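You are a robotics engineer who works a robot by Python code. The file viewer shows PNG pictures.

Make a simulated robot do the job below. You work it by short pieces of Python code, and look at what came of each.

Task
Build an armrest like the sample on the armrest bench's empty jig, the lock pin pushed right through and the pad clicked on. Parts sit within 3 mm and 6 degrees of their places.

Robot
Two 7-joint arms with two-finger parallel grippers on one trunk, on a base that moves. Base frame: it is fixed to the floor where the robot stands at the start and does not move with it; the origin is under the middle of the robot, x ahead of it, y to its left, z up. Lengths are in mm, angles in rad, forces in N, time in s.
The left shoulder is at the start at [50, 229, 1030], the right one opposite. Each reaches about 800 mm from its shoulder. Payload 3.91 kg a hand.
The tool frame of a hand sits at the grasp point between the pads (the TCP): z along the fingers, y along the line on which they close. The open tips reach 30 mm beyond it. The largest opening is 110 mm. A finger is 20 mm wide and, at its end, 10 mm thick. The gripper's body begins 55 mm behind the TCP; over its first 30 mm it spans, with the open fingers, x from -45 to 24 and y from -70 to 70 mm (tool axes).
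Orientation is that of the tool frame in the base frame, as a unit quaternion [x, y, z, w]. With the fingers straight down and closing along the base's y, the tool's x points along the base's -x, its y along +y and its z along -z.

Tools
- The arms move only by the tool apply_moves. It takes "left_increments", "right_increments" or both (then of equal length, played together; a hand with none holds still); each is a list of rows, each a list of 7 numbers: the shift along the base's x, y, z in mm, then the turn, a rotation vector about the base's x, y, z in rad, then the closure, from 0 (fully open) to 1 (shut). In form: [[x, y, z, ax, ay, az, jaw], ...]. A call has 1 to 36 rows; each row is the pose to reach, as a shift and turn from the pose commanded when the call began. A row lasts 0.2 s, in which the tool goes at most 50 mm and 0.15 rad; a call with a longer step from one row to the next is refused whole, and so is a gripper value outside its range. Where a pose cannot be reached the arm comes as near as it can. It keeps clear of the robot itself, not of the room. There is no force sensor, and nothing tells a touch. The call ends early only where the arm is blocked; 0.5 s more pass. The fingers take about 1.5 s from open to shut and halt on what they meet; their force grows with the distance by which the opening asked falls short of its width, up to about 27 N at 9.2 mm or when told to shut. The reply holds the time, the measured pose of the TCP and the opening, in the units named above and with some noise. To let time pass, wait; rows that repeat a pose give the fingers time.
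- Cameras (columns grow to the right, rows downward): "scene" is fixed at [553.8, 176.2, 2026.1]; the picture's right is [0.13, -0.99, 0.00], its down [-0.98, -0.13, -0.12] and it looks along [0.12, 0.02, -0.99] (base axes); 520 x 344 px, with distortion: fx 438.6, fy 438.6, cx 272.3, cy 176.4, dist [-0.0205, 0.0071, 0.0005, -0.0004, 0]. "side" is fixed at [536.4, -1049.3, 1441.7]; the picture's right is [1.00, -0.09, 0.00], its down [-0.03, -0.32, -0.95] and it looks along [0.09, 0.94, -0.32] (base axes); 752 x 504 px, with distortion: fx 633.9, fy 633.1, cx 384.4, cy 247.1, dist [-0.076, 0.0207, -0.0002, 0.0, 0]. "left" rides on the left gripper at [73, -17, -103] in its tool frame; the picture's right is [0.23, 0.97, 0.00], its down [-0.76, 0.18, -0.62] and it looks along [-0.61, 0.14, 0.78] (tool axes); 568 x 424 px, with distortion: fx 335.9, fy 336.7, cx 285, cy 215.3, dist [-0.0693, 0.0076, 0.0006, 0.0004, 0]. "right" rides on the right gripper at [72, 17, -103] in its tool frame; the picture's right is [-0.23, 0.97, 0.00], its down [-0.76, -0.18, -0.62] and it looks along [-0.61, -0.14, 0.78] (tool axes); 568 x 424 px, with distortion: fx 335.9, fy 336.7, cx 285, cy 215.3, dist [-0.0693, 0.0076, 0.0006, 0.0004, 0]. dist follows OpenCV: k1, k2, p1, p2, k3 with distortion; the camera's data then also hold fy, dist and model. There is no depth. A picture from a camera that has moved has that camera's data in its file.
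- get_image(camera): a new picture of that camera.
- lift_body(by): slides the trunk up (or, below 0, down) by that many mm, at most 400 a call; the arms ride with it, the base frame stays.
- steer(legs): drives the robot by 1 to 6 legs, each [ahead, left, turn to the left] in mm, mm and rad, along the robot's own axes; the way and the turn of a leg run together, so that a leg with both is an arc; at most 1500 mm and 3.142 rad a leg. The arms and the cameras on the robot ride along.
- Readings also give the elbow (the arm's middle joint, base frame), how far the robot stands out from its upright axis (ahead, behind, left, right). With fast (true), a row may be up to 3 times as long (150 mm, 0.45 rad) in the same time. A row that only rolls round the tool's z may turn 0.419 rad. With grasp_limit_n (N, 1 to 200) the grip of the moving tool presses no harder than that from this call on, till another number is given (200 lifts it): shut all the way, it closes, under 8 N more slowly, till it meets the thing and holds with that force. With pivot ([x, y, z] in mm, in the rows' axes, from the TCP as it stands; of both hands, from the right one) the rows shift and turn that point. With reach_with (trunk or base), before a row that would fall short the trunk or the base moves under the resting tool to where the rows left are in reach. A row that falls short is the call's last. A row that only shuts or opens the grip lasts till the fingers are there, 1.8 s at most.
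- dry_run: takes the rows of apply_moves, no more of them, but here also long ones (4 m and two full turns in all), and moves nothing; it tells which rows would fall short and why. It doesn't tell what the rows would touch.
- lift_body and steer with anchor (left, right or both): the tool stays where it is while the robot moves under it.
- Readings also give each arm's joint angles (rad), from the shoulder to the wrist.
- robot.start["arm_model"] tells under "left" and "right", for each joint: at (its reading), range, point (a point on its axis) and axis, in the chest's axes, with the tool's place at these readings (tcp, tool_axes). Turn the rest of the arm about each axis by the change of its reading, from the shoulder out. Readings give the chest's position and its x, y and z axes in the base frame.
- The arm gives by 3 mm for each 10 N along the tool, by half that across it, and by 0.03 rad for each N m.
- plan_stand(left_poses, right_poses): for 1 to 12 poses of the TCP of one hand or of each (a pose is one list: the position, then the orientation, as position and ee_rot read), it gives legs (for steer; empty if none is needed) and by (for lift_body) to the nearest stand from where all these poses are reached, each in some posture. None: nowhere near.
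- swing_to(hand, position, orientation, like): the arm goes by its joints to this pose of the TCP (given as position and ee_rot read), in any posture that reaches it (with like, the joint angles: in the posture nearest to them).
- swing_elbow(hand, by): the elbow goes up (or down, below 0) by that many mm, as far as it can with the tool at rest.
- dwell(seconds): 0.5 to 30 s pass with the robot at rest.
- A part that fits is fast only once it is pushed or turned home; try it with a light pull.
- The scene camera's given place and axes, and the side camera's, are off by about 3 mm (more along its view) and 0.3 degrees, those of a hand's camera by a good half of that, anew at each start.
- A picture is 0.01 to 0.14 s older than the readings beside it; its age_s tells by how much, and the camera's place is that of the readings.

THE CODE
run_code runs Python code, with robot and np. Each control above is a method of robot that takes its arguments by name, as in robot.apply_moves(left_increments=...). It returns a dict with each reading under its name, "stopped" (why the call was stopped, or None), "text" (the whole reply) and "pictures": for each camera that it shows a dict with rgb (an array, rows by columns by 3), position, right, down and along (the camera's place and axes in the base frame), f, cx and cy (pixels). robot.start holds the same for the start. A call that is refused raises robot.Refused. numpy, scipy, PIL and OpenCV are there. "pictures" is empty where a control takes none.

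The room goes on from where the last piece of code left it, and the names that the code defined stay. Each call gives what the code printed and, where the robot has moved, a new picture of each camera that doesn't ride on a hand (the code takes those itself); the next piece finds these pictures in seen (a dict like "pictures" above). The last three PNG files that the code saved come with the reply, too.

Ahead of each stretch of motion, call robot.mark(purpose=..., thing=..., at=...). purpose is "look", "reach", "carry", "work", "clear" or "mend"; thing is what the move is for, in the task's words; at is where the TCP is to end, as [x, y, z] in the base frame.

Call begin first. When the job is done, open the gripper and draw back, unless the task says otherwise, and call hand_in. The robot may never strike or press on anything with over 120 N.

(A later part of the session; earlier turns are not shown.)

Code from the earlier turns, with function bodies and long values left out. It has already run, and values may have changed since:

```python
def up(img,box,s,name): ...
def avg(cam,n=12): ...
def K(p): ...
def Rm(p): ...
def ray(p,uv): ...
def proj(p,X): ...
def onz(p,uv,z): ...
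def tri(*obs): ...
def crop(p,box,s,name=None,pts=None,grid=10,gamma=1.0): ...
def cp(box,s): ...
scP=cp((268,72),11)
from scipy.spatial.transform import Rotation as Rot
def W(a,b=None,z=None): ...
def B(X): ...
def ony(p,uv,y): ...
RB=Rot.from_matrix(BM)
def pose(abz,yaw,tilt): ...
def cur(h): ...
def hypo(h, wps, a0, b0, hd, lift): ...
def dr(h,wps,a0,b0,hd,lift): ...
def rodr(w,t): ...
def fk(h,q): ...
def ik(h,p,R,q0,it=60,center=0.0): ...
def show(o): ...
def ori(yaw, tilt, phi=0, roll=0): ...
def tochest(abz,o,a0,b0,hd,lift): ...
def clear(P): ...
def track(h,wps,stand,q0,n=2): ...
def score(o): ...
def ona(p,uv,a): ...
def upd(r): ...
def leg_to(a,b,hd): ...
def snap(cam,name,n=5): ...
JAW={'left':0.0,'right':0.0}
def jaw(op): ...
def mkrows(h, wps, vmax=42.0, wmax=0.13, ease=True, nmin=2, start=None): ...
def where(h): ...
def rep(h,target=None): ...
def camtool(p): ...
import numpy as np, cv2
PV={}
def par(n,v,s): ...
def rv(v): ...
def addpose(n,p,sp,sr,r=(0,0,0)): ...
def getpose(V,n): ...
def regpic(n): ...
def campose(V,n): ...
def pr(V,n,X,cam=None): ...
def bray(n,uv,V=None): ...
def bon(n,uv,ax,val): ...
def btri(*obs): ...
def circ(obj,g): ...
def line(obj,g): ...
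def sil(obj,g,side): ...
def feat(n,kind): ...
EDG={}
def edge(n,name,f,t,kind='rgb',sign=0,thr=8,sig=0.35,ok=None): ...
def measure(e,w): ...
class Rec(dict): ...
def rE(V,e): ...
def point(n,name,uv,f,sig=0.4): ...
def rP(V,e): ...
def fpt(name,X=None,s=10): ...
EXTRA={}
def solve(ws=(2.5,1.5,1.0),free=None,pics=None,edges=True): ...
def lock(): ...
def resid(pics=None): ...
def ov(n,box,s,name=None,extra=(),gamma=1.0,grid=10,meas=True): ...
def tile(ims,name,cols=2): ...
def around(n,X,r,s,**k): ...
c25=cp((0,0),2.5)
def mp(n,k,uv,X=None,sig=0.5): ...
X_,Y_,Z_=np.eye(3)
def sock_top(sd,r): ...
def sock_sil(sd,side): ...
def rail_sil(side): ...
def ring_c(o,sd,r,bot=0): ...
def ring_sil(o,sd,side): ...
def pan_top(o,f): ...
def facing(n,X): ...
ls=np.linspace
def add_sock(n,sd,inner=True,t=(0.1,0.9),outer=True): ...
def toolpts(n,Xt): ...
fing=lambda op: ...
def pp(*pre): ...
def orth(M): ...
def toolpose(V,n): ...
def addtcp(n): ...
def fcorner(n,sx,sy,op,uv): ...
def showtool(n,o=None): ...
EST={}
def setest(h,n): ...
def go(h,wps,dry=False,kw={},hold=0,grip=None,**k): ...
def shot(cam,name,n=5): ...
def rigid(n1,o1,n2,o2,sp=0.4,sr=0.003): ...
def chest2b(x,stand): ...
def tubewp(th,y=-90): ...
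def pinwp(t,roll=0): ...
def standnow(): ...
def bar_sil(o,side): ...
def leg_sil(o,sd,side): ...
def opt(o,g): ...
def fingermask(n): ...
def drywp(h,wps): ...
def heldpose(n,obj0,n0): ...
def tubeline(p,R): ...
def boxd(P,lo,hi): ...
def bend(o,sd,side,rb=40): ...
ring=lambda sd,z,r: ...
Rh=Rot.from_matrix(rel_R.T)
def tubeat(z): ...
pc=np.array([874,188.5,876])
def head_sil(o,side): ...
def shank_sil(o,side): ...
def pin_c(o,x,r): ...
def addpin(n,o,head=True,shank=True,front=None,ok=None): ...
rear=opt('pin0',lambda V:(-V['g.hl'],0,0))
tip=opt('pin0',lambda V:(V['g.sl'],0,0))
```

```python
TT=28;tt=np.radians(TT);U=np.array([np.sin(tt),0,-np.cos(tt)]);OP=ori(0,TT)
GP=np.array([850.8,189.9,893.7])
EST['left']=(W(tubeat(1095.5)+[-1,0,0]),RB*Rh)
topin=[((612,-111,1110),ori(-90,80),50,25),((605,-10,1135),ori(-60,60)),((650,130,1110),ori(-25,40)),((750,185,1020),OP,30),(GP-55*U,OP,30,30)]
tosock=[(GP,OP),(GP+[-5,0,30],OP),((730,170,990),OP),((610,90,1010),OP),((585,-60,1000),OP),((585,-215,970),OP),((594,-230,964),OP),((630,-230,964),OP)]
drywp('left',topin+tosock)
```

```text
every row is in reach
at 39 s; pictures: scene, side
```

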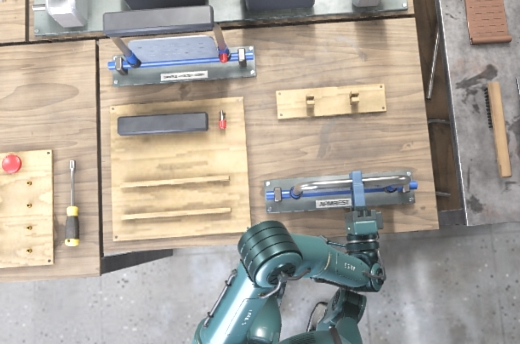

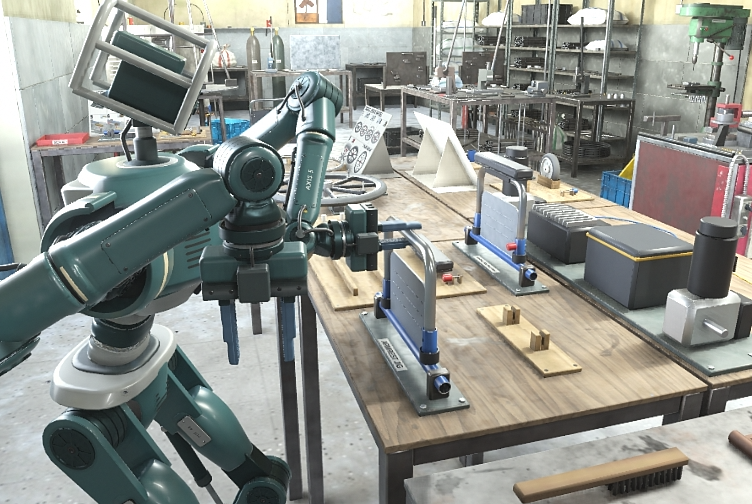

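```python
def handpts(op):
    P=[[x,s*(op/2+y),z] for x in(-10,0,10) for s in(-1,1) for z in ls(30,-55,12) for y in((0,10) if z>10 else (0,16))]
    P+=[[x,y,z] for x in(-24,0,24) for y in ls(-70,70,8) for z in(-55,-80,-100)]+[[-45,y,z] for y in(-20,0,20) for z in(-55,-70,-90)]
    P+=[[82+x,-19+y,-115+z] for x in(-22,22) for y in(-18,18) for z in(-22,22)]+[[45*np.cos(a),45*np.sin(a),z] for a in ls(0,6.28,9) for z in(-120,-160,-200)]
    return np.array(P,float)
def ucenter(c):
    a=ls(0,np.pi/2,10)
    return np.array(c)+np.array([[0,y,0] for y in ls(-80,80,33)]+[[0,s*120,z] for s in(-1,1) for z in ls(-40,-190,31)]+[[0,s*(80+40*np.sin(t)),-40+40*np.cos(t)] for s in(-1,1) for t in a])
from scipy.spatial import cKDTree
UT=cKDTree(ucenter((664,-110.3,1098)))
BOX={'panel':((662,-214,900),(666,-6,1032)),'jig':((620,-310,850),(710,90,915)),'pad':((848,223,858),(900,463,903)),'board':((575,130,800),(945,500,858)),'rests':((615,180,858),(720,470,880)),'sample':((1005,90,850),(1080,490,1135))}
def clearance(h,rows,skip=()):
    p0,r0=EST[h];out=[]
    for r in rows:
        t=B(p0+r[:3]);Rt=(RB.inv()*Rot.from_rotvec(r[3:6])*r0).as_matrix();P=t+handpts(110*(1-r[6]))@Rt.T
        d={k:boxd(P,*v) for k,v in BOX.items() if k not in skip};d['tube']=UT.query(P)[0].min()-9.5;k=min(d,key=d.get);out.append('%s %.0f'%(k,d[k]))
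    print(out)
JAW['left']=jaw(50)
EST['left']=(W(tubeat(1095.5)+[-1,0,0]),RB*Rh)
rows=mkrows('left',[(tubeat(1098)+[-12,0,0],Rh,50,20)]+topin,start=EST['left']);clearance('left',rows);print(len(rows))
```

```text
['tube 14', 'tube 16', 'tube 25', 'tube 30', 'tube 33', 'tube 35', 'tube 34', 'tube 31', 'tube 28', 'tube 28', 'tube 37', 'tube 53', 'tube 72', 'tube 89', 'tube 86', 'tube 91', 'tube 99', 'pad 98', 'pad 69', 'pad 42', 'pad 24', 'pad 18']
22
at 39 s; pictures: none, as the robot has not moved
```

```python
robot.mark(purpose='clear',thing='armrest tube',at=[float(x) for x in W(612,-111,1110)])
r=upd(robot.apply_moves(left_increments=[[0,0,2.0,0,0,0,jaw(24)],[0,0,2.0,0,0,0,jaw(50)]]+[[float(x) for x in np.r_[W(-a,0,z),0,0,0,jaw(50)]] for a,z in((12,2.5),(32,5),(44,9))]))
EST['left']=(W(tubeat(1095.5)+[-45,0,9]),RB*Rh);rep('left')
robot.mark(purpose='reach',thing='lock pin',at=[float(x) for x in W(GP)])
go('left',topin[1:])
L15=shot('left','L15');SD15=shot('side','SD15');SC15=shot('scene','SC15')
crop(L15,(0,0,568,300),2.5,'a.png',grid=50)
```

```text
left abz [ 610.15 -110.52 1106.3 ] open 49.6 q [ 2.33 -0.19 -2.15  2.11  1.03 -1.91  0.99] chest [ 200.85   14.56 1136.1 ]
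left abz [825.48 190.8  944.4 ] open 30.6 q [ 1.97  1.13 -2.14  1.8   1.24 -1.09  1.13] | dp [0.5  0.9  2.14] drot(deg) [ 0.19  0.19 -0.04] chest [ 199.68   15.31 1135.4 ]
at 45 s; pictures: scene, side, a.png
```

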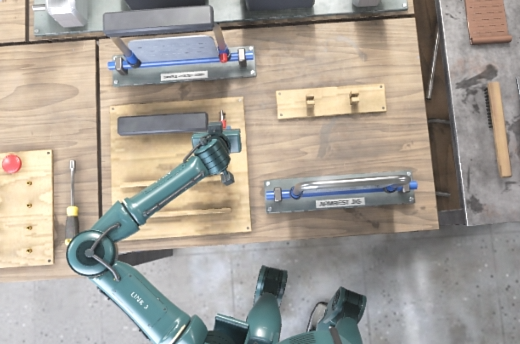

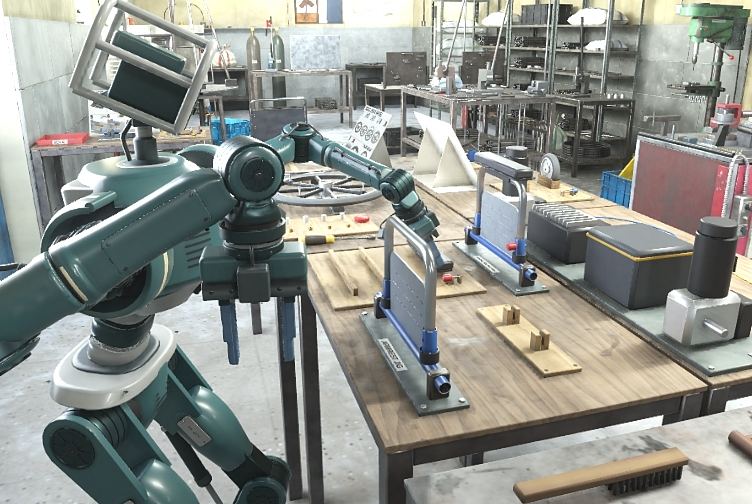

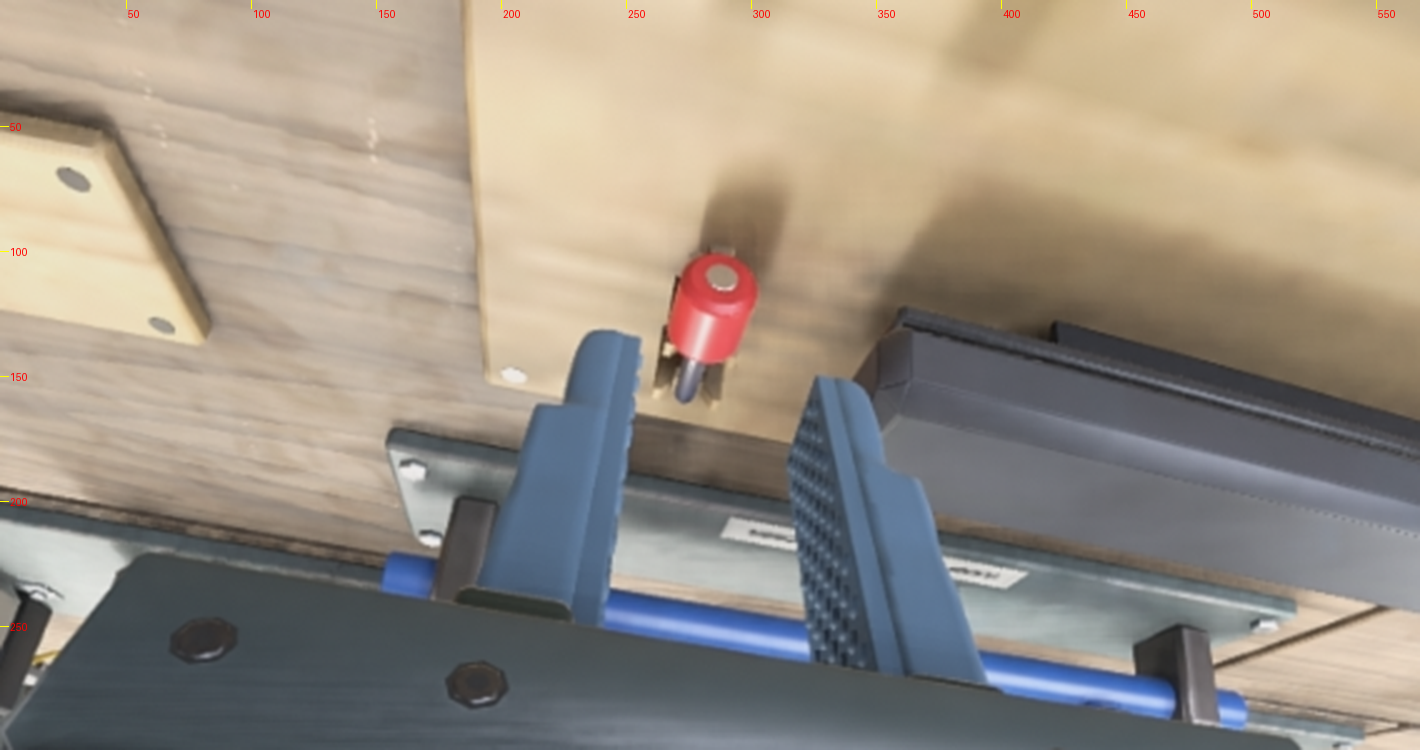

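```python
lock()
mp('L15','standNL',c25(73,179));mp('L15','boardFR',c25(513,375));mp('L15','SboltNR',c25(412,469),sig=0.8)
mp('L15','standFL',c25(162,325),(945,30,861));mp('L8','standFL',c25(418,469));mp('SC15','standFL',scP(127,238))
point('L15','pinrear',c25(721,277),rear,0.4)
solve(ws=(1,),free=['L15','p_standFL'],pics=['L15','L8'],edges=False)
addpin('L15','pin0');edge('L15','pin0f',pin_c('pin0',lambda V:0,lambda V:V['g.hr']-0.5),ls(30,150,9),'red',thr=6,sig=0.7)
tile([crop(L15,(240,120,270,160),12,grid=5),crop(L15,(305,140,340,195),9,grid=5)],'b.png')
fcorner('L15',1,-1,30.2,c25(641,338));fcorner('L15',1,1,30.2,c25(817,377));fcorner('L15',-1,1,30.2,c25(787,461))
solve(ws=(2,1.2,1));pp('left','jig','pin0','g.h','g.s','f.');resid(['L15']);showtool('L15',OP)
print([ (k,fpt('p_'+k)(PV)) for k in('boardFR','boardFL','boardNR','standNL')])
ov('L15',(235,85,335,190),10,'a.png',grid=5)
```

```text
left.x=-1.30(0.29) left.rx=-0.13(0.07) left.y=0.39(0.40) left.ry=0.12(0.06) left.z=-5.34(0.45) left.rz=0.08(0.05)
jig.x=663.83(0.27) jig.rx=0.01(0.03) jig.y=-110.36(0.29) jig.ry=0.00(0.03) jig.z=966.21(0.52) jig.rz=-0.02(0.05)
pin0.x=874.18(0.38) pin0.rx=-0.00(0.01) pin0.y=189.68(0.28) pin0.ry=-0.93(0.50) pin0.z=877.12(0.49) pin0.rz=0.41(0.21)
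g.holez=-18.00(0.00) g.holer=3.60(0.00) g.hr=8.81(0.05) g.hl=21.14(0.34)
g.sp=239.77(0.30) g.sr=2.67(0.09) g.sl=29.23(0.49)
f.w=9.65(0.08) f.z=30.03(0.39) f.d=0.91(0.12)
L15/pin0h-1 n8/8 m-0.02 s0.17; L15/pin0s-1 n5/8 m-0.18 s0.16; L15/pin0h1 n8/8 m0.03 s0.07; L15/pin0s1 n7/8 m-0.00 s0.48; L15/pin0f n9/9 m-0.02 s0.19; L15/standNL [-0.01 -0.05]; L15/boardFR [ 0.04 -0.19]; L15/SboltNR [-0.22  0.13]; L15/standFL [-0.1  -0.05]; L15/pinrear [0.24 0.16]; L15/f1-1 [0.6  0.01]; L15/f11 [-0.55 -0.81]; L15/f-11 [-0.37  0.17]; 

tool L15 [825.66 190.03 944.69] [ 0.12  0.19 -0.03]
[('boardFR', array([933.63, 139.4 , 860.62])), ('boardFL', array([932.51, 488.46, 861.93])), ('boardNR', array([583.75, 139.33, 860.16])), ('standNL', array([883.53,  30.1 , 860.58]))]
at 45 s; pictures: b.png, a.png
```

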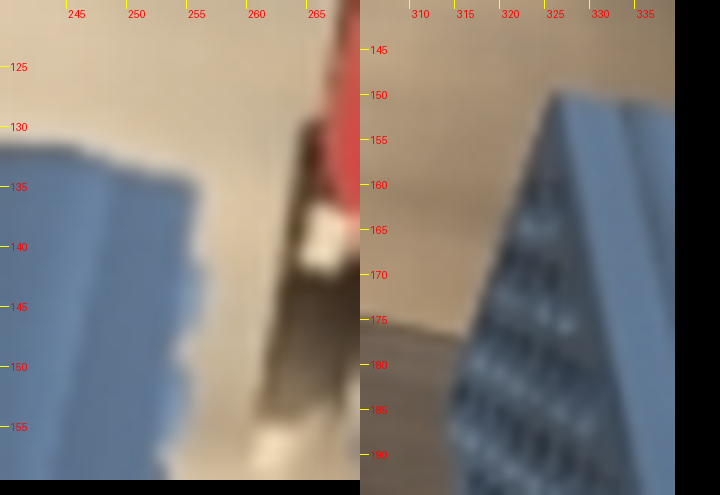

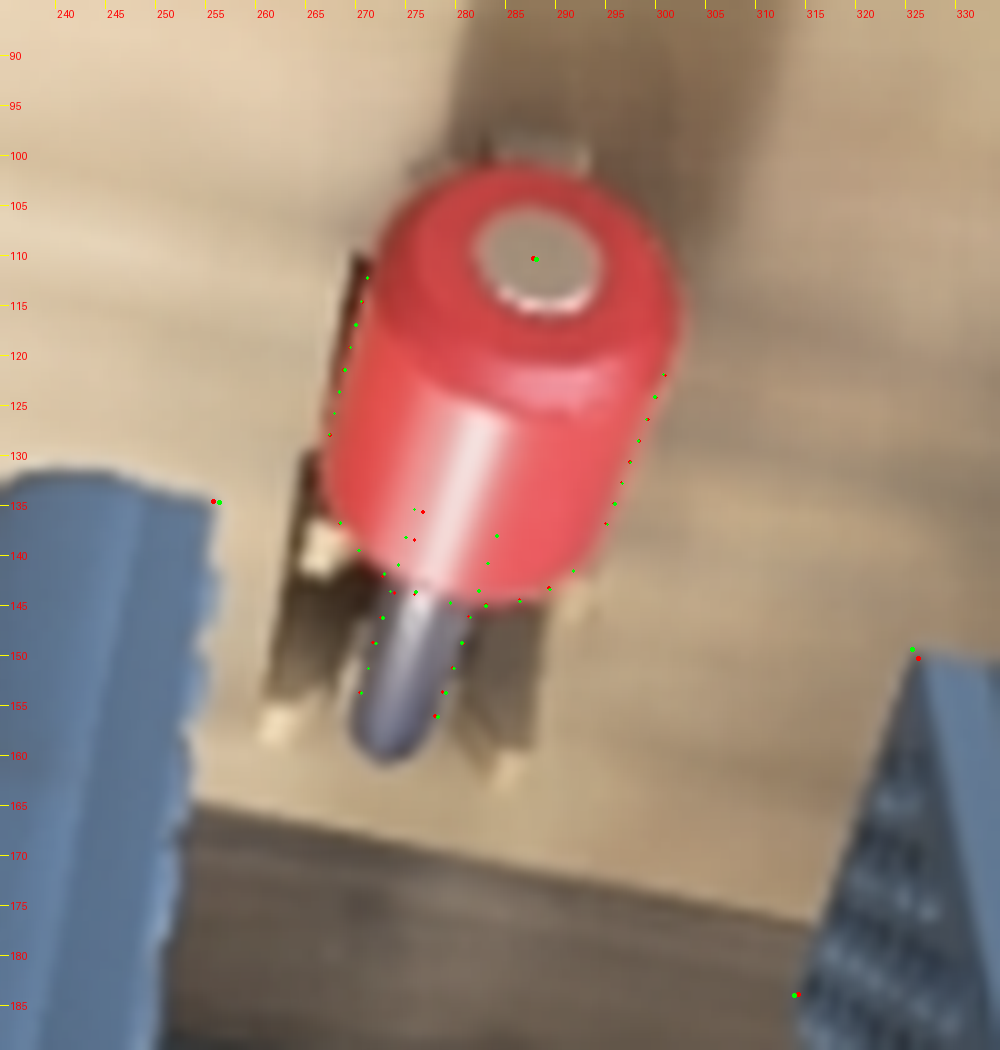

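```python
setest('left','L15')
GP=np.array([850.6,189.7,894.7]);OPg=Rot.from_rotvec([0,0,np.radians(0.3)])*OP
robot.mark(purpose='reach',thing='lock pin',at=[float(x) for x in W(GP)])
go('left',[(GP,OPg,27,14)],grip=1.0)
L16=shot('left','L16');SD16=shot('side','SD16')
crop(L16,(200,100,360,270),7,'a.png');crop(SD16,(420,250,475,295),14,'b.png')
```

```text
left abz [849.25 189.86 894.4 ] open 15.9 q [ 1.78  1.07 -2.1   1.66  1.18 -0.97  1.13] | dp [-1.35  0.16 -0.3 ] drot(deg) [-0.05  0.32  0.19] chest [ 200.72   14.39 1137.4 ]
at 48 s; pictures: scene, side, a.png, b.png
```

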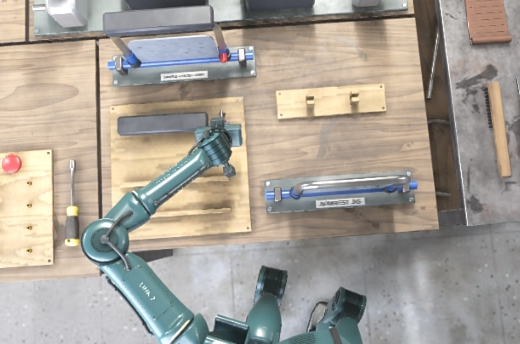

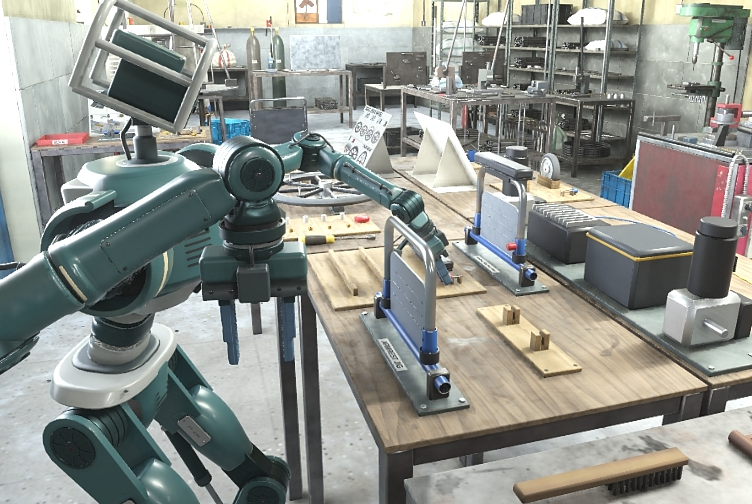

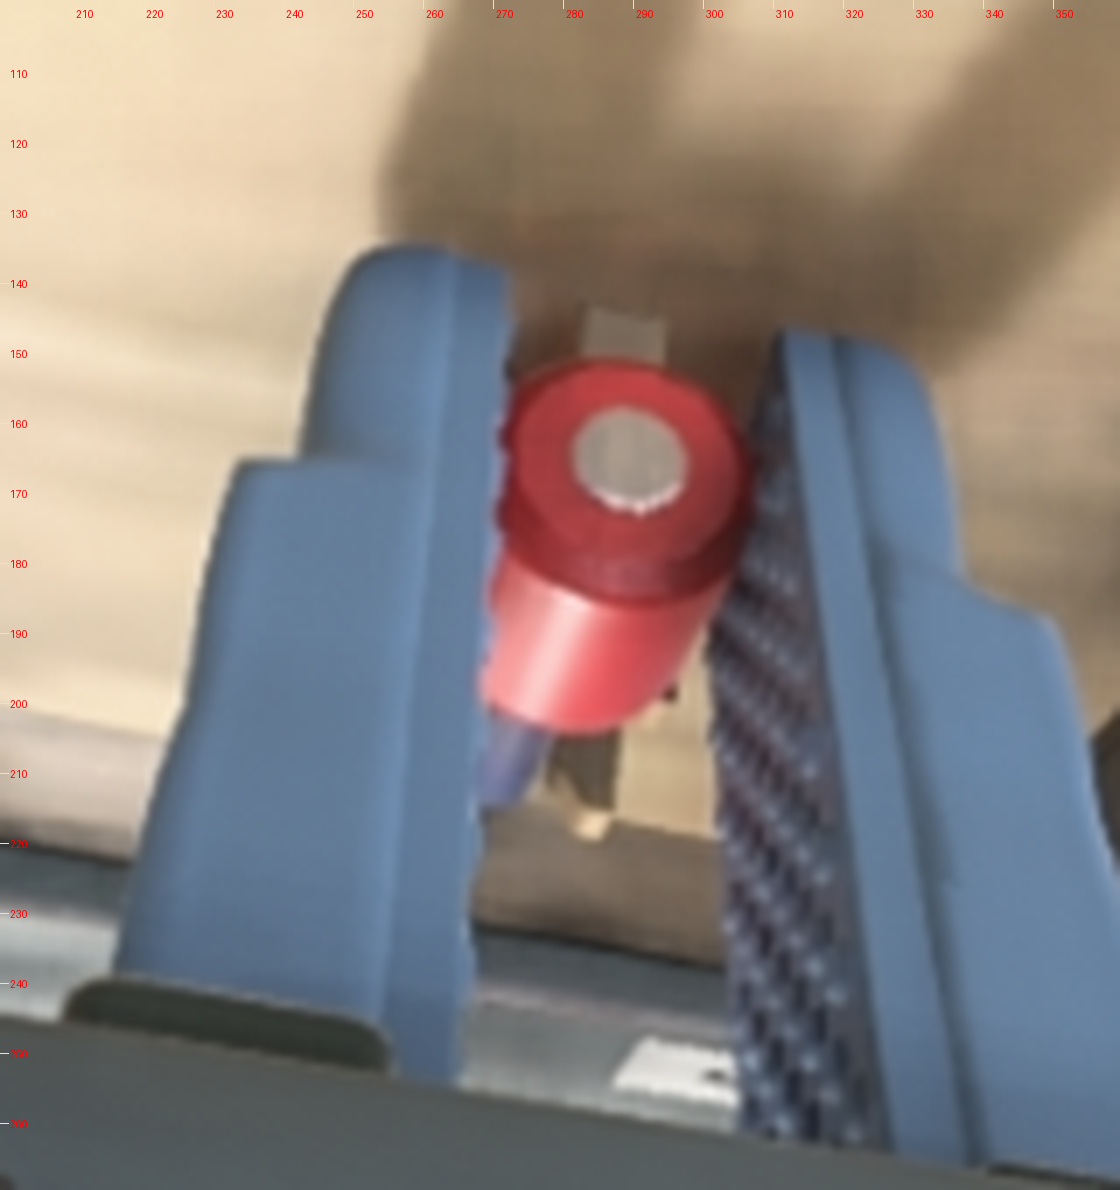

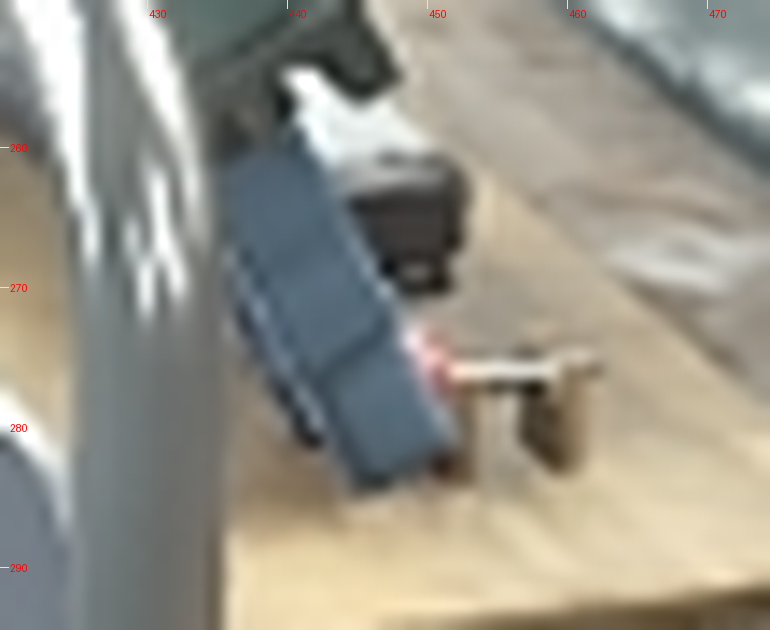

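```python
HP=np.array([586.7,-230.3,965.1])
wp=[(GP+[-2,0,22],OPg,None,15),((800,185,975),OP),((690,150,1000),OP),((600,75,1005),OP),((575,-60,995),OP),((578,-200,972),OP),(HP,OP,None,25)]
rows=mkrows('left',wp,start=EST['left']);clearance('left',rows);print(robot.dry_run(left_increments=rows)['text'])
```

```text
['board 10', 'pad 18', 'pad 30', 'pad 64', 'rests 90', 'tube 75', 'tube 59', 'tube 42', 'tube 49', 'tube 54', 'tube 41', 'tube 50', 'jig 62', 'jig 60', 'jig 53', 'jig 45', 'jig 38', 'jig 32', 'jig 30']
every row is in reach
at 48 s; pictures: scene, side
```

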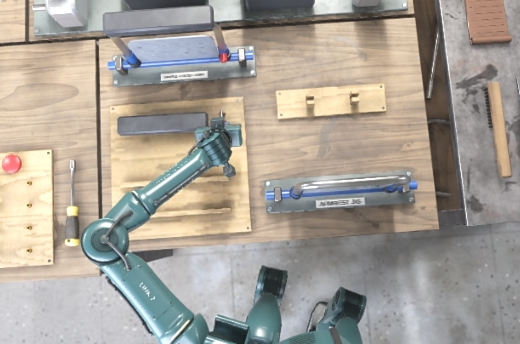

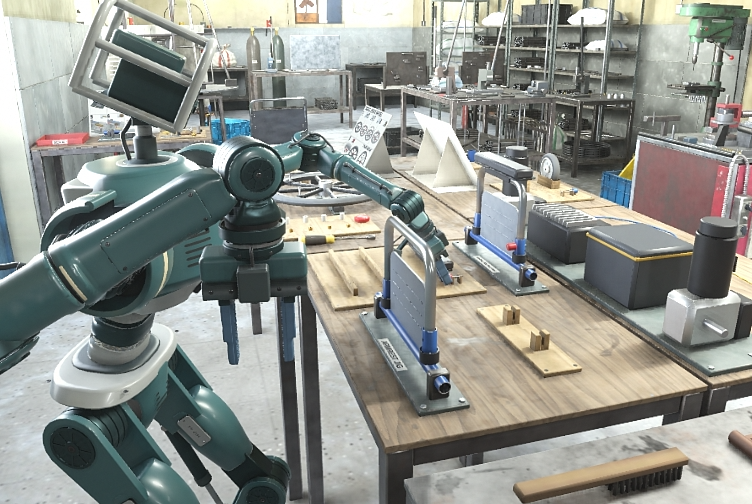

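```python
robot.mark(purpose='carry',thing='lock pin',at=[float(x) for x in W(HP)])
go('left',wp[:5]+[((578,-178,972),OP)])
L17=shot('left','L17');SD17=shot('side','SD17');SC17=shot('scene','SC17')
crop(L17,(0,0,568,300),2.5,'a.png',grid=50);crop(SD17,(350,260,460,380),8,'b.png')
```

```text
left abz [ 579.02 -178.67  970.9 ] open 15.9 q [ 1.86  0.   -1.82  1.75  1.39 -1.52  2.11] | dp [ 1.02 -0.67 -1.1 ] drot(deg) [-0.14  0.22  0.35] chest [ 200.52   14.43 1135.4 ]
at 52 s; pictures: scene, side, a.png, b.png
```

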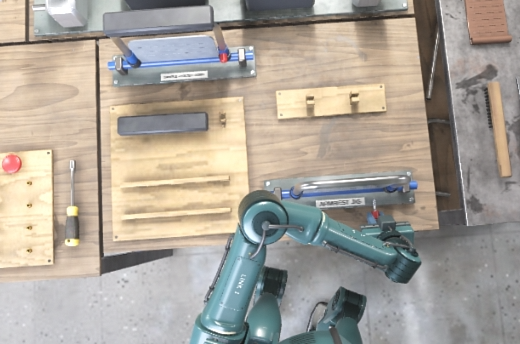

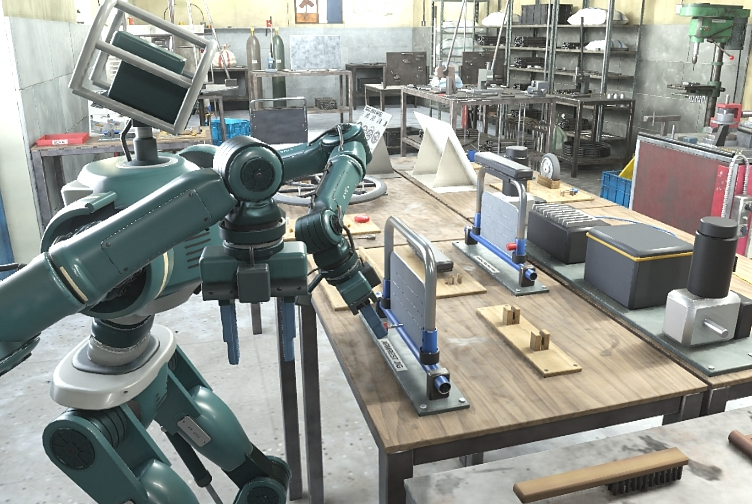

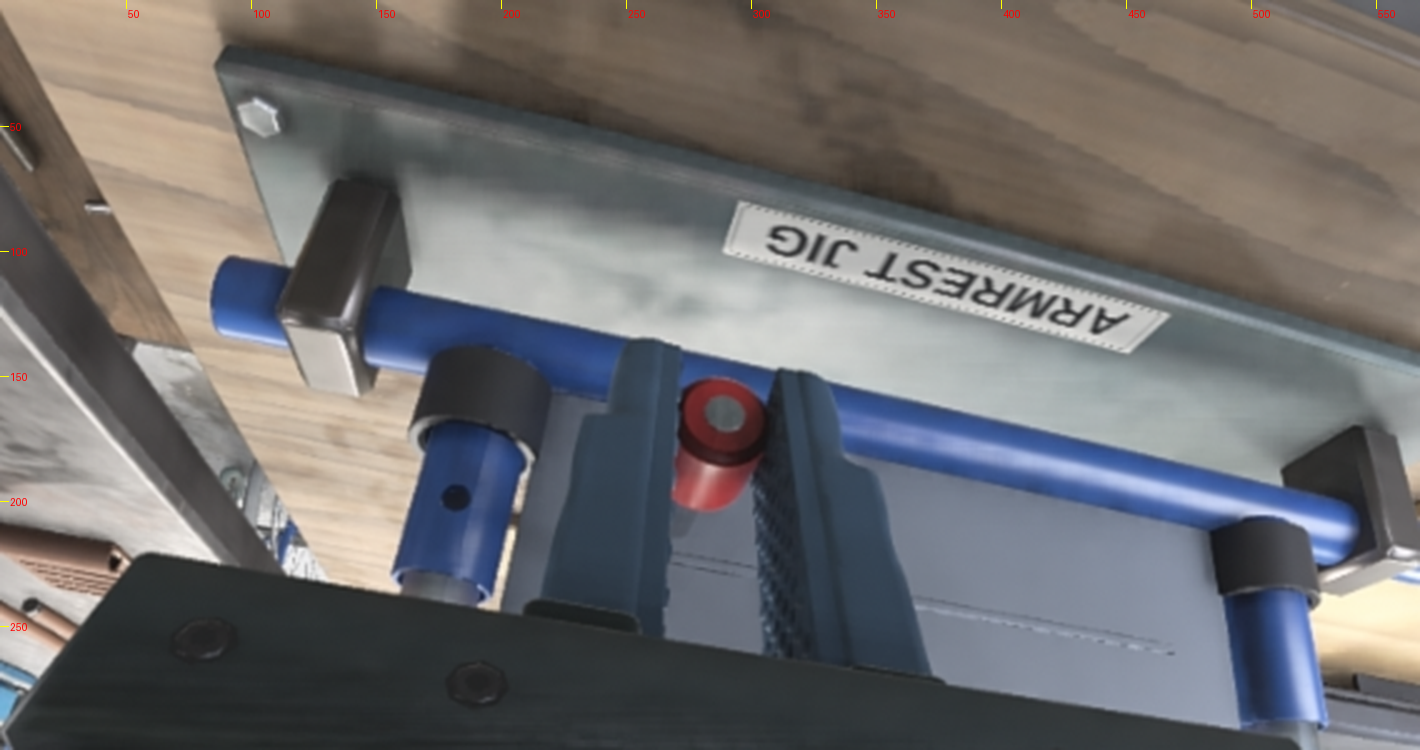

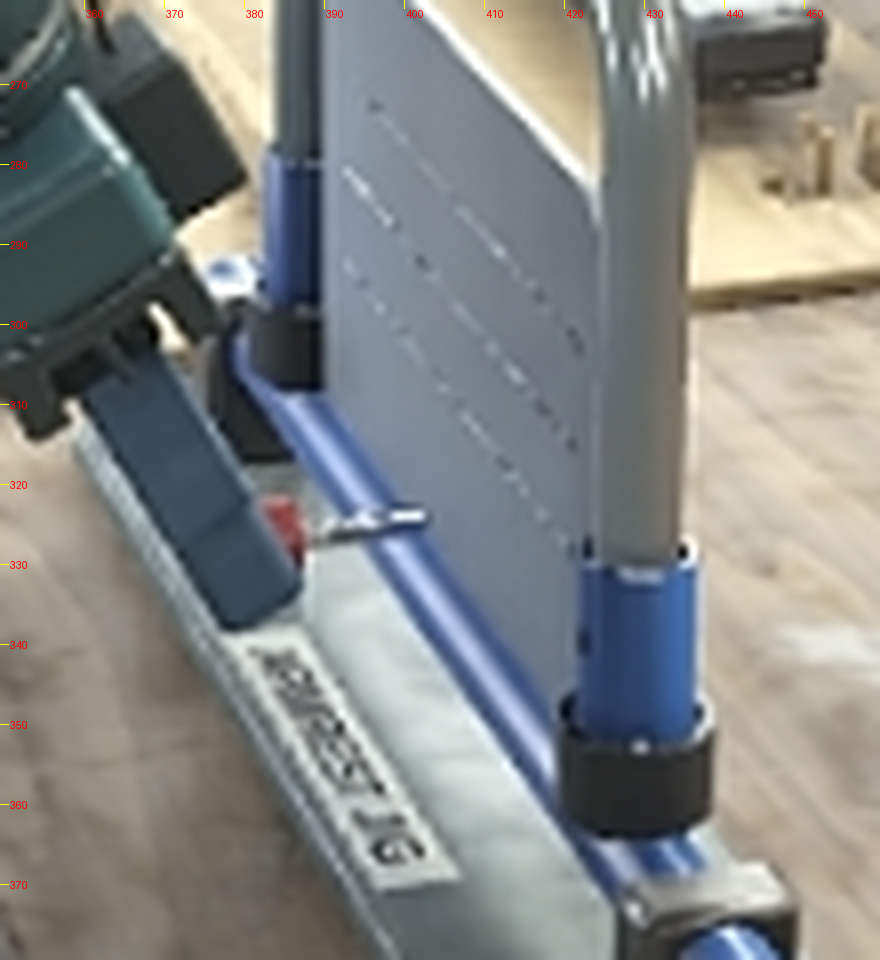

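```python
lock()
def hole_c(sgn):
    def f(V,o,t):
        p,R=getpose(V,'jig');a=np.radians(t);r=V['g.holer'];y=r*np.cos(a)
        return p+np.c_[sgn*np.sqrt(V['g.ro']**2-y*y),-V['g.sp']/2+y,V['g.holez']+r*np.sin(a)]@R.T
    return f
def addjig(n,ok):
    for sd in(-1,1):
        for side in(-1,1): edge(n,'ss%d%d'%(sd,side),sock_sil(sd,side),ls(0.08,0.6,12),'blue',thr=5,ok=ok,sig=0.45)
    edge(n,'rail',rail_sil(1),ls(0,1,30),'blue',thr=5,ok=ok);edge(n,'rail2',rail_sil(-1),ls(0,1,30),'blue',thr=5,ok=lambda u,v:u<0)
def greymask(n,op):
    H,Wd=424,568;m=np.zeros((H,Wd),np.uint8);t,R=toolpose(PV,n)
    for s in(-1,1):
        P=np.array([[x,s*(op/2+y),z] for x in(-11,11) for y in(0,18) for z in(31,-55)]);cv2.fillConvexPoly(m,cv2.convexHull(pr(PV,n,t+P@R.T).astype(np.int32)),1)
    vv,uu=np.mgrid[:H,:Wd];m|=(vv>212+uu*0.145-3).astype(np.uint8);m=cv2.dilate(m,np.ones((5,5)))
    return lambda u,v:m[np.clip(v.astype(int),0,H-1),np.clip(u.astype(int),0,Wd-1)]==0
gm=greymask('L17',16);ok=lambda u,v:gm(u,v)&~((u>262)&(u<312)&(v>140))
addjig('L17',ok)
o=campose(PV,'L17')[0];print([rail_sil(s)(PV,o,np.array([0.5])) for s in(1,-1)])
mp('L17','boltNR',c25(260,116),sig=0.8)
edge('L17','hole',hole_c(-1),ls(0,360,16,endpoint=False),'blue',thr=4);edge('R3','hole',hole_c(1),ls(0,360,12,endpoint=False),'rgb',thr=4,sig=0.6)
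for n,ob in (('L16','pin1'),('L17','pin2')):
    p,R=heldpose(n,'pin0','L16');addpose(ob,p,1.0 if ob=='pin1' else 3,(1e-4,0.02,0.02),r=Rot.from_matrix(R).as_rotvec())
    edge(n,'button',pin_c(ob,lambda V:-V['g.hl'],lambda V:V['g.br']),ls(0,360,16,endpoint=False),'red',thr=5)
    edge(n,'pinf',pin_c(ob,lambda V:0,lambda V:V['g.hr']-0.5),ls(40,130,9),'red',thr=6,sig=0.6)
    for side in(-1,1): edge(n,'h%d'%side,head_sil(ob,side),ls(0,1,8),'red',thr=6,ok=lambda u,v:u>285)
par('g.br',3.6,0.5)
edge('L15','button',pin_c('pin0',lambda V:-V['g.hl'],lambda V:V['g.br']),ls(0,360,16,endpoint=False),'red',thr=5)
def same(o1,o2,sp,sr):
    def f(V):
        p1,Q1=getpose(V,o1);p2,Q2=getpose(V,o2);return np.r_[(p1-p2)/sp,cv2.Rodrigues(Q1@Q2.T)[0].ravel()/sr]
    EXTRA['same'+o1+o2]=f
same('pin0','pin1',np.array([0.3,0.7,0.4]),0.015);rigid('L16','pin1','L17','pin2',0.1,0.004)
solve(ws=(4,2.5),free=['L16','L17','g.hole','g.br'],pics=['L16','L17'])
solve(ws=(2,1.2,1));pp('jig','pin0','pin1','pin2','g.h','g.s','g.br');resid(['L16','L17']);showtool('L17',OP)
ax=lambda ob:[np.array([opt(ob,lambda V:(x,0,0))(PV) for x in ls(0,PV['g.sl'],6)])]
tile([ov('L17',(150,165,215,245),8,gamma=0.6),ov('L17',(255,145,320,225),8,extra=ax('pin2'),gamma=0.7),ov('SD17',(378,315,408,335),17,extra=ax('pin2')),ov('SC17',(365,195,390,228),18,extra=ax('pin2'))],'a.png')
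```

```text
[array([[ 669.38, -110.36,  905.4 ]]), array([[ 657.48, -110.35,  887.67]])]
jig.x=663.94(0.26) jig.rx=0.00(0.03) jig.y=-110.34(0.25) jig.ry=0.00(0.03) jig.z=965.36(0.46) jig.rz=-0.05(0.05)
pin0.x=874.21(0.34) pin0.rx=-0.00(0.01) pin0.y=189.71(0.26) pin0.ry=-0.74(0.44) pin0.z=877.11(0.42) pin0.rz=0.28(0.19)
pin1.x=874.17(0.41) pin1.rx=-0.00(0.01) pin1.y=189.51(0.42) pin1.ry=-0.81(0.50) pin1.z=877.06(0.45) pin1.rz=0.01(0.34)
pin2.x=603.83(0.68) pin2.rx=-0.11(0.01) pin2.y=-178.77(0.33) pin2.ry=-1.05(0.51) pin2.z=955.71(0.51) pin2.rz=-0.10(0.34)
g.holez=-16.08(0.32) g.holer=3.23(0.09) g.hr=8.83(0.05) g.hl=21.24(0.25)
g.sp=239.89(0.26) g.sr=2.68(0.09) g.sl=29.31(0.49)
g.br=3.55(0.05)
L17/ss-1-1 n12/12 m-0.34 s0.13; L17/ss-11 n12/12 m0.25 s0.12; L17/ss11 n12/12 m0.05 s0.19; L17/rail n15/30 m0.18 s0.13; L17/hole n16/16 m-0.01 s0.08; L16/button n16/16 m0.09 s0.15; L16/pinf n9/9 m0.08 s0.31; L16/h-1 n8/8 m0.09 s0.25; L17/button n16/16 m-0.11 s0.12; L17/pinf n9/9 m0.06 s0.26; L17/h-1 n7/8 m-0.09 s0.42; L17/boltNR [ 0.43 -1.8 ]; 

tool L17 [ 579.14 -178.61  972.86] [-0.14  0.13  0.22]
at 52 s; pictures: a.png
```

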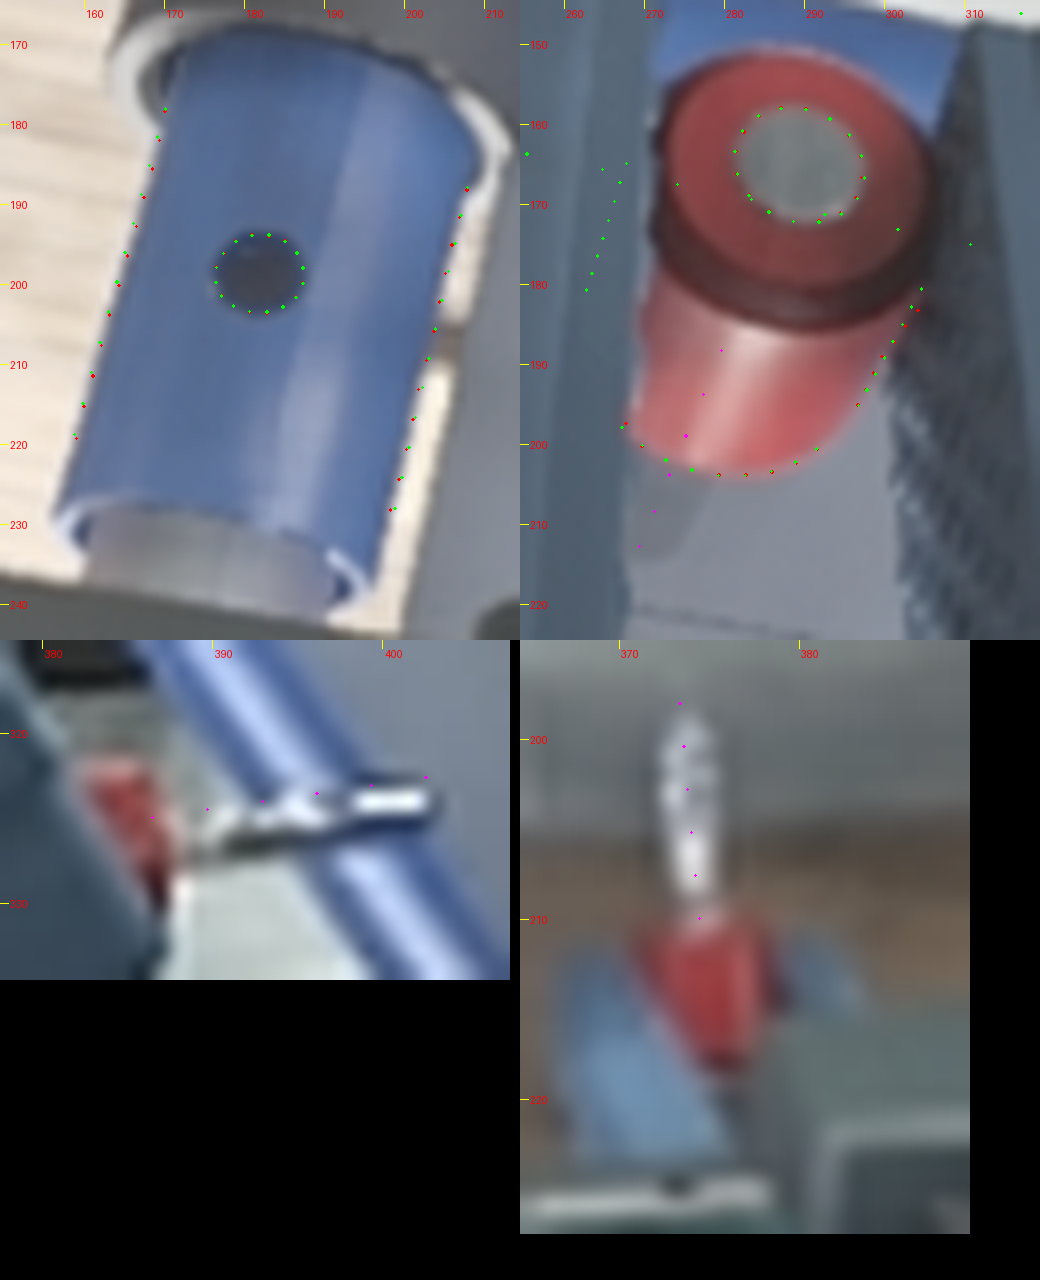

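```python
def addjig(n,ok):
    for sd,side in((-1,-1),(-1,1),(1,1),(1,-1)): edge(n,'ss%d%d'%(sd,side),sock_sil(sd,side),ls(0.08,0.6,12),'blue',thr=5,ok=ok,sig=0.45)
    edge(n,'rail',rail_sil(-1),ls(-0.2,1.1,36),'blue',thr=5,ok=ok)
    for sd in(-1,1): edge(n,'so%d'%sd,sock_top(sd,'ro'),ls(135,225,9),'blue',thr=4,ok=ok,sig=0.5)
EDG.pop(('L17','rail2'));addjig('L17',ok)
for side in(-1,1): edge('SD17','shank%d'%side,shank_sil('pin2',side),ls(0,1,8),'rgb',thr=6,sig=0.5)
for k in('x','y','z','rx','ry','rz'): PV['L17.'+k]=0
PV['pin2.z']-=2;PV['g.holez']=-18
solve(ws=(4,2.5),free=['L17','g.hole','pin2'],pics=['L17'])
solve(ws=(1.5,1.2,1));pp('jig','pin0','pin1','pin2','g.h','g.s','g.br','L17');resid(['L17','SD17']);showtool('L17',OP)
tile([ov('L17',(150,165,215,245),8,gamma=0.6),ov('L17',(470,195,545,295),6.4,gamma=0.7),ov('SD17',(378,315,408,335),17,extra=ax('pin2')),ov('SD17',(412,325,442,350),17,extra=[hole_c(-1)(PV,0,ls(0,360,12))])],'a.png')
```

```text
jig.x=663.77(0.25) jig.rx=0.01(0.03) jig.y=-110.29(0.25) jig.ry=0.00(0.03) jig.z=966.48(0.43) jig.rz=-0.03(0.05)
pin0.x=874.30(0.33) pin0.rx=-0.00(0.01) pin0.y=189.66(0.26) pin0.ry=-0.60(0.44) pin0.z=876.95(0.42) pin0.rz=0.30(0.19)
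pin1.x=874.29(0.40) pin1.rx=0.00(0.01) pin1.y=189.53(0.42) pin1.ry=-0.61(0.49) pin1.z=876.85(0.45) pin1.rz=0.01(0.33)
pin2.x=604.14(0.62) pin2.rx=-0.11(0.01) pin2.y=-178.66(0.32) pin2.ry=-0.80(0.50) pin2.z=953.46(0.45) pin2.rz=-0.07(0.34)
g.holez=-19.03(0.17) g.holer=3.23(0.09) g.hr=8.84(0.05) g.hl=21.31(0.24)
g.sp=239.64(0.26) g.sr=2.72(0.09) g.sl=29.36(0.48)
g.br=3.55(0.05)
L17.x=0.10(0.37) L17.rx=0.02(0.04) L17.y=-0.26(0.35) L17.ry=0.03(0.05) L17.z=-0.62(0.37) L17.rz=0.06(0.04)
L17/ss-1-1 n12/12 m-0.34 s0.08; L17/ss-11 n12/12 m0.30 s0.09; L17/ss11 n11/12 m-0.00 s0.19; L17/rail n24/36 m0.07 s0.15; L17/hole n16/16 m-0.01 s0.10; L17/button n16/16 m-0.10 s0.12; L17/pinf n9/9 m0.11 s0.27; L17/h-1 n7/8 m-0.05 s0.41; L17/so-1 n9/9 m0.16 s0.30; SD17/shank-1 n4/8 m0.03 s0.18; SD17/shank1 n6/8 m-0.37 s0.16; L17/boltNR [-0.43  0.35]; 

tool L17 [ 579.17 -178.55  970.96] [-0.19  0.16  0.24]
at 52 s; pictures: a.png
```

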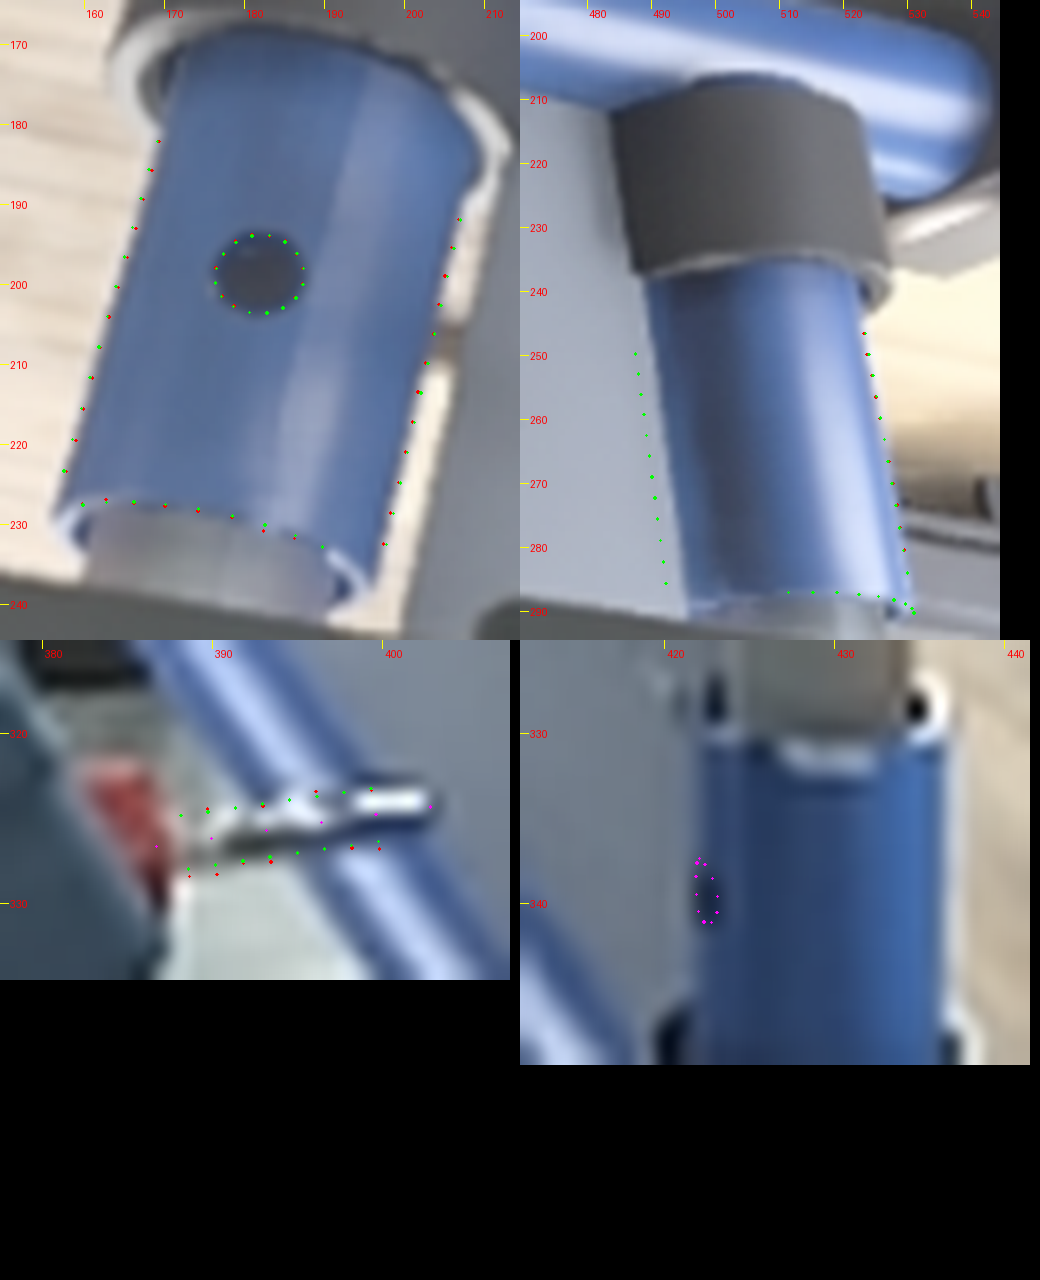

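```python
setest('left','L17');t,Rt=toolpose(PV,'L17');p,R=getpose(PV,'pin2');prel=Rt.T@(p-t)
OI=Rot.from_rotvec(np.radians([0.1,0.5,0.05]))*Rot.from_matrix(Rt)
HOLE=np.array([651.35,-230.1,947.4])
def pinat(d): return HOLE+[-d,0,-0.1]-OI.apply(prel)   # d: gap between the head and the socket
robot.mark(purpose='carry',thing='lock pin',at=[float(x) for x in W(pinat(33.5))])
go('left',[(pinat(44)+[0,6,1],OI,None,22),(pinat(33.5),OI,None,8)])
L18=shot('left','L18');SD18=shot('side','SD18');SC18=shot('scene','SC18')
lock()
p,R=heldpose('L18','pin2','L17');addpose('pin3',p,3,(1e-4,0.02,0.02),r=Rot.from_matrix(R).as_rotvec())
gm=greymask('L18',16);addjig('L18',lambda u,v:gm(u,v)&~((u>240)&(u<312)&(v>140)&(v<205)));mp('L18','boltNR',pr(PV,'L18',fpt('p_boltNR')(PV))[0],sig=5)
crop(L18,(100,0,568,300),3,'a.png',grid=50)
tile([ov('L18',(245,145,320,245),8,extra=ax('pin3')+[hole_c(-1)(PV,0,ls(0,360,24))],gamma=0.6),ov('SD18',(400,325,440,355),16,extra=ax('pin3')+[hole_c(-1)(PV,0,ls(0,360,12))])],'b.png')
```

```text
left abz [ 590.42 -230.27  965.1 ] open 15.9 q [ 1.82 -0.14 -1.83  1.49  1.41 -1.49  2.  ] | dp [-2.61 -0.22  0.09] drot(deg) [0.01 0.14 0.06] chest [ 200.56   14.62 1133.6 ]
at 53 s; pictures: scene, side, a.png, b.png
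```

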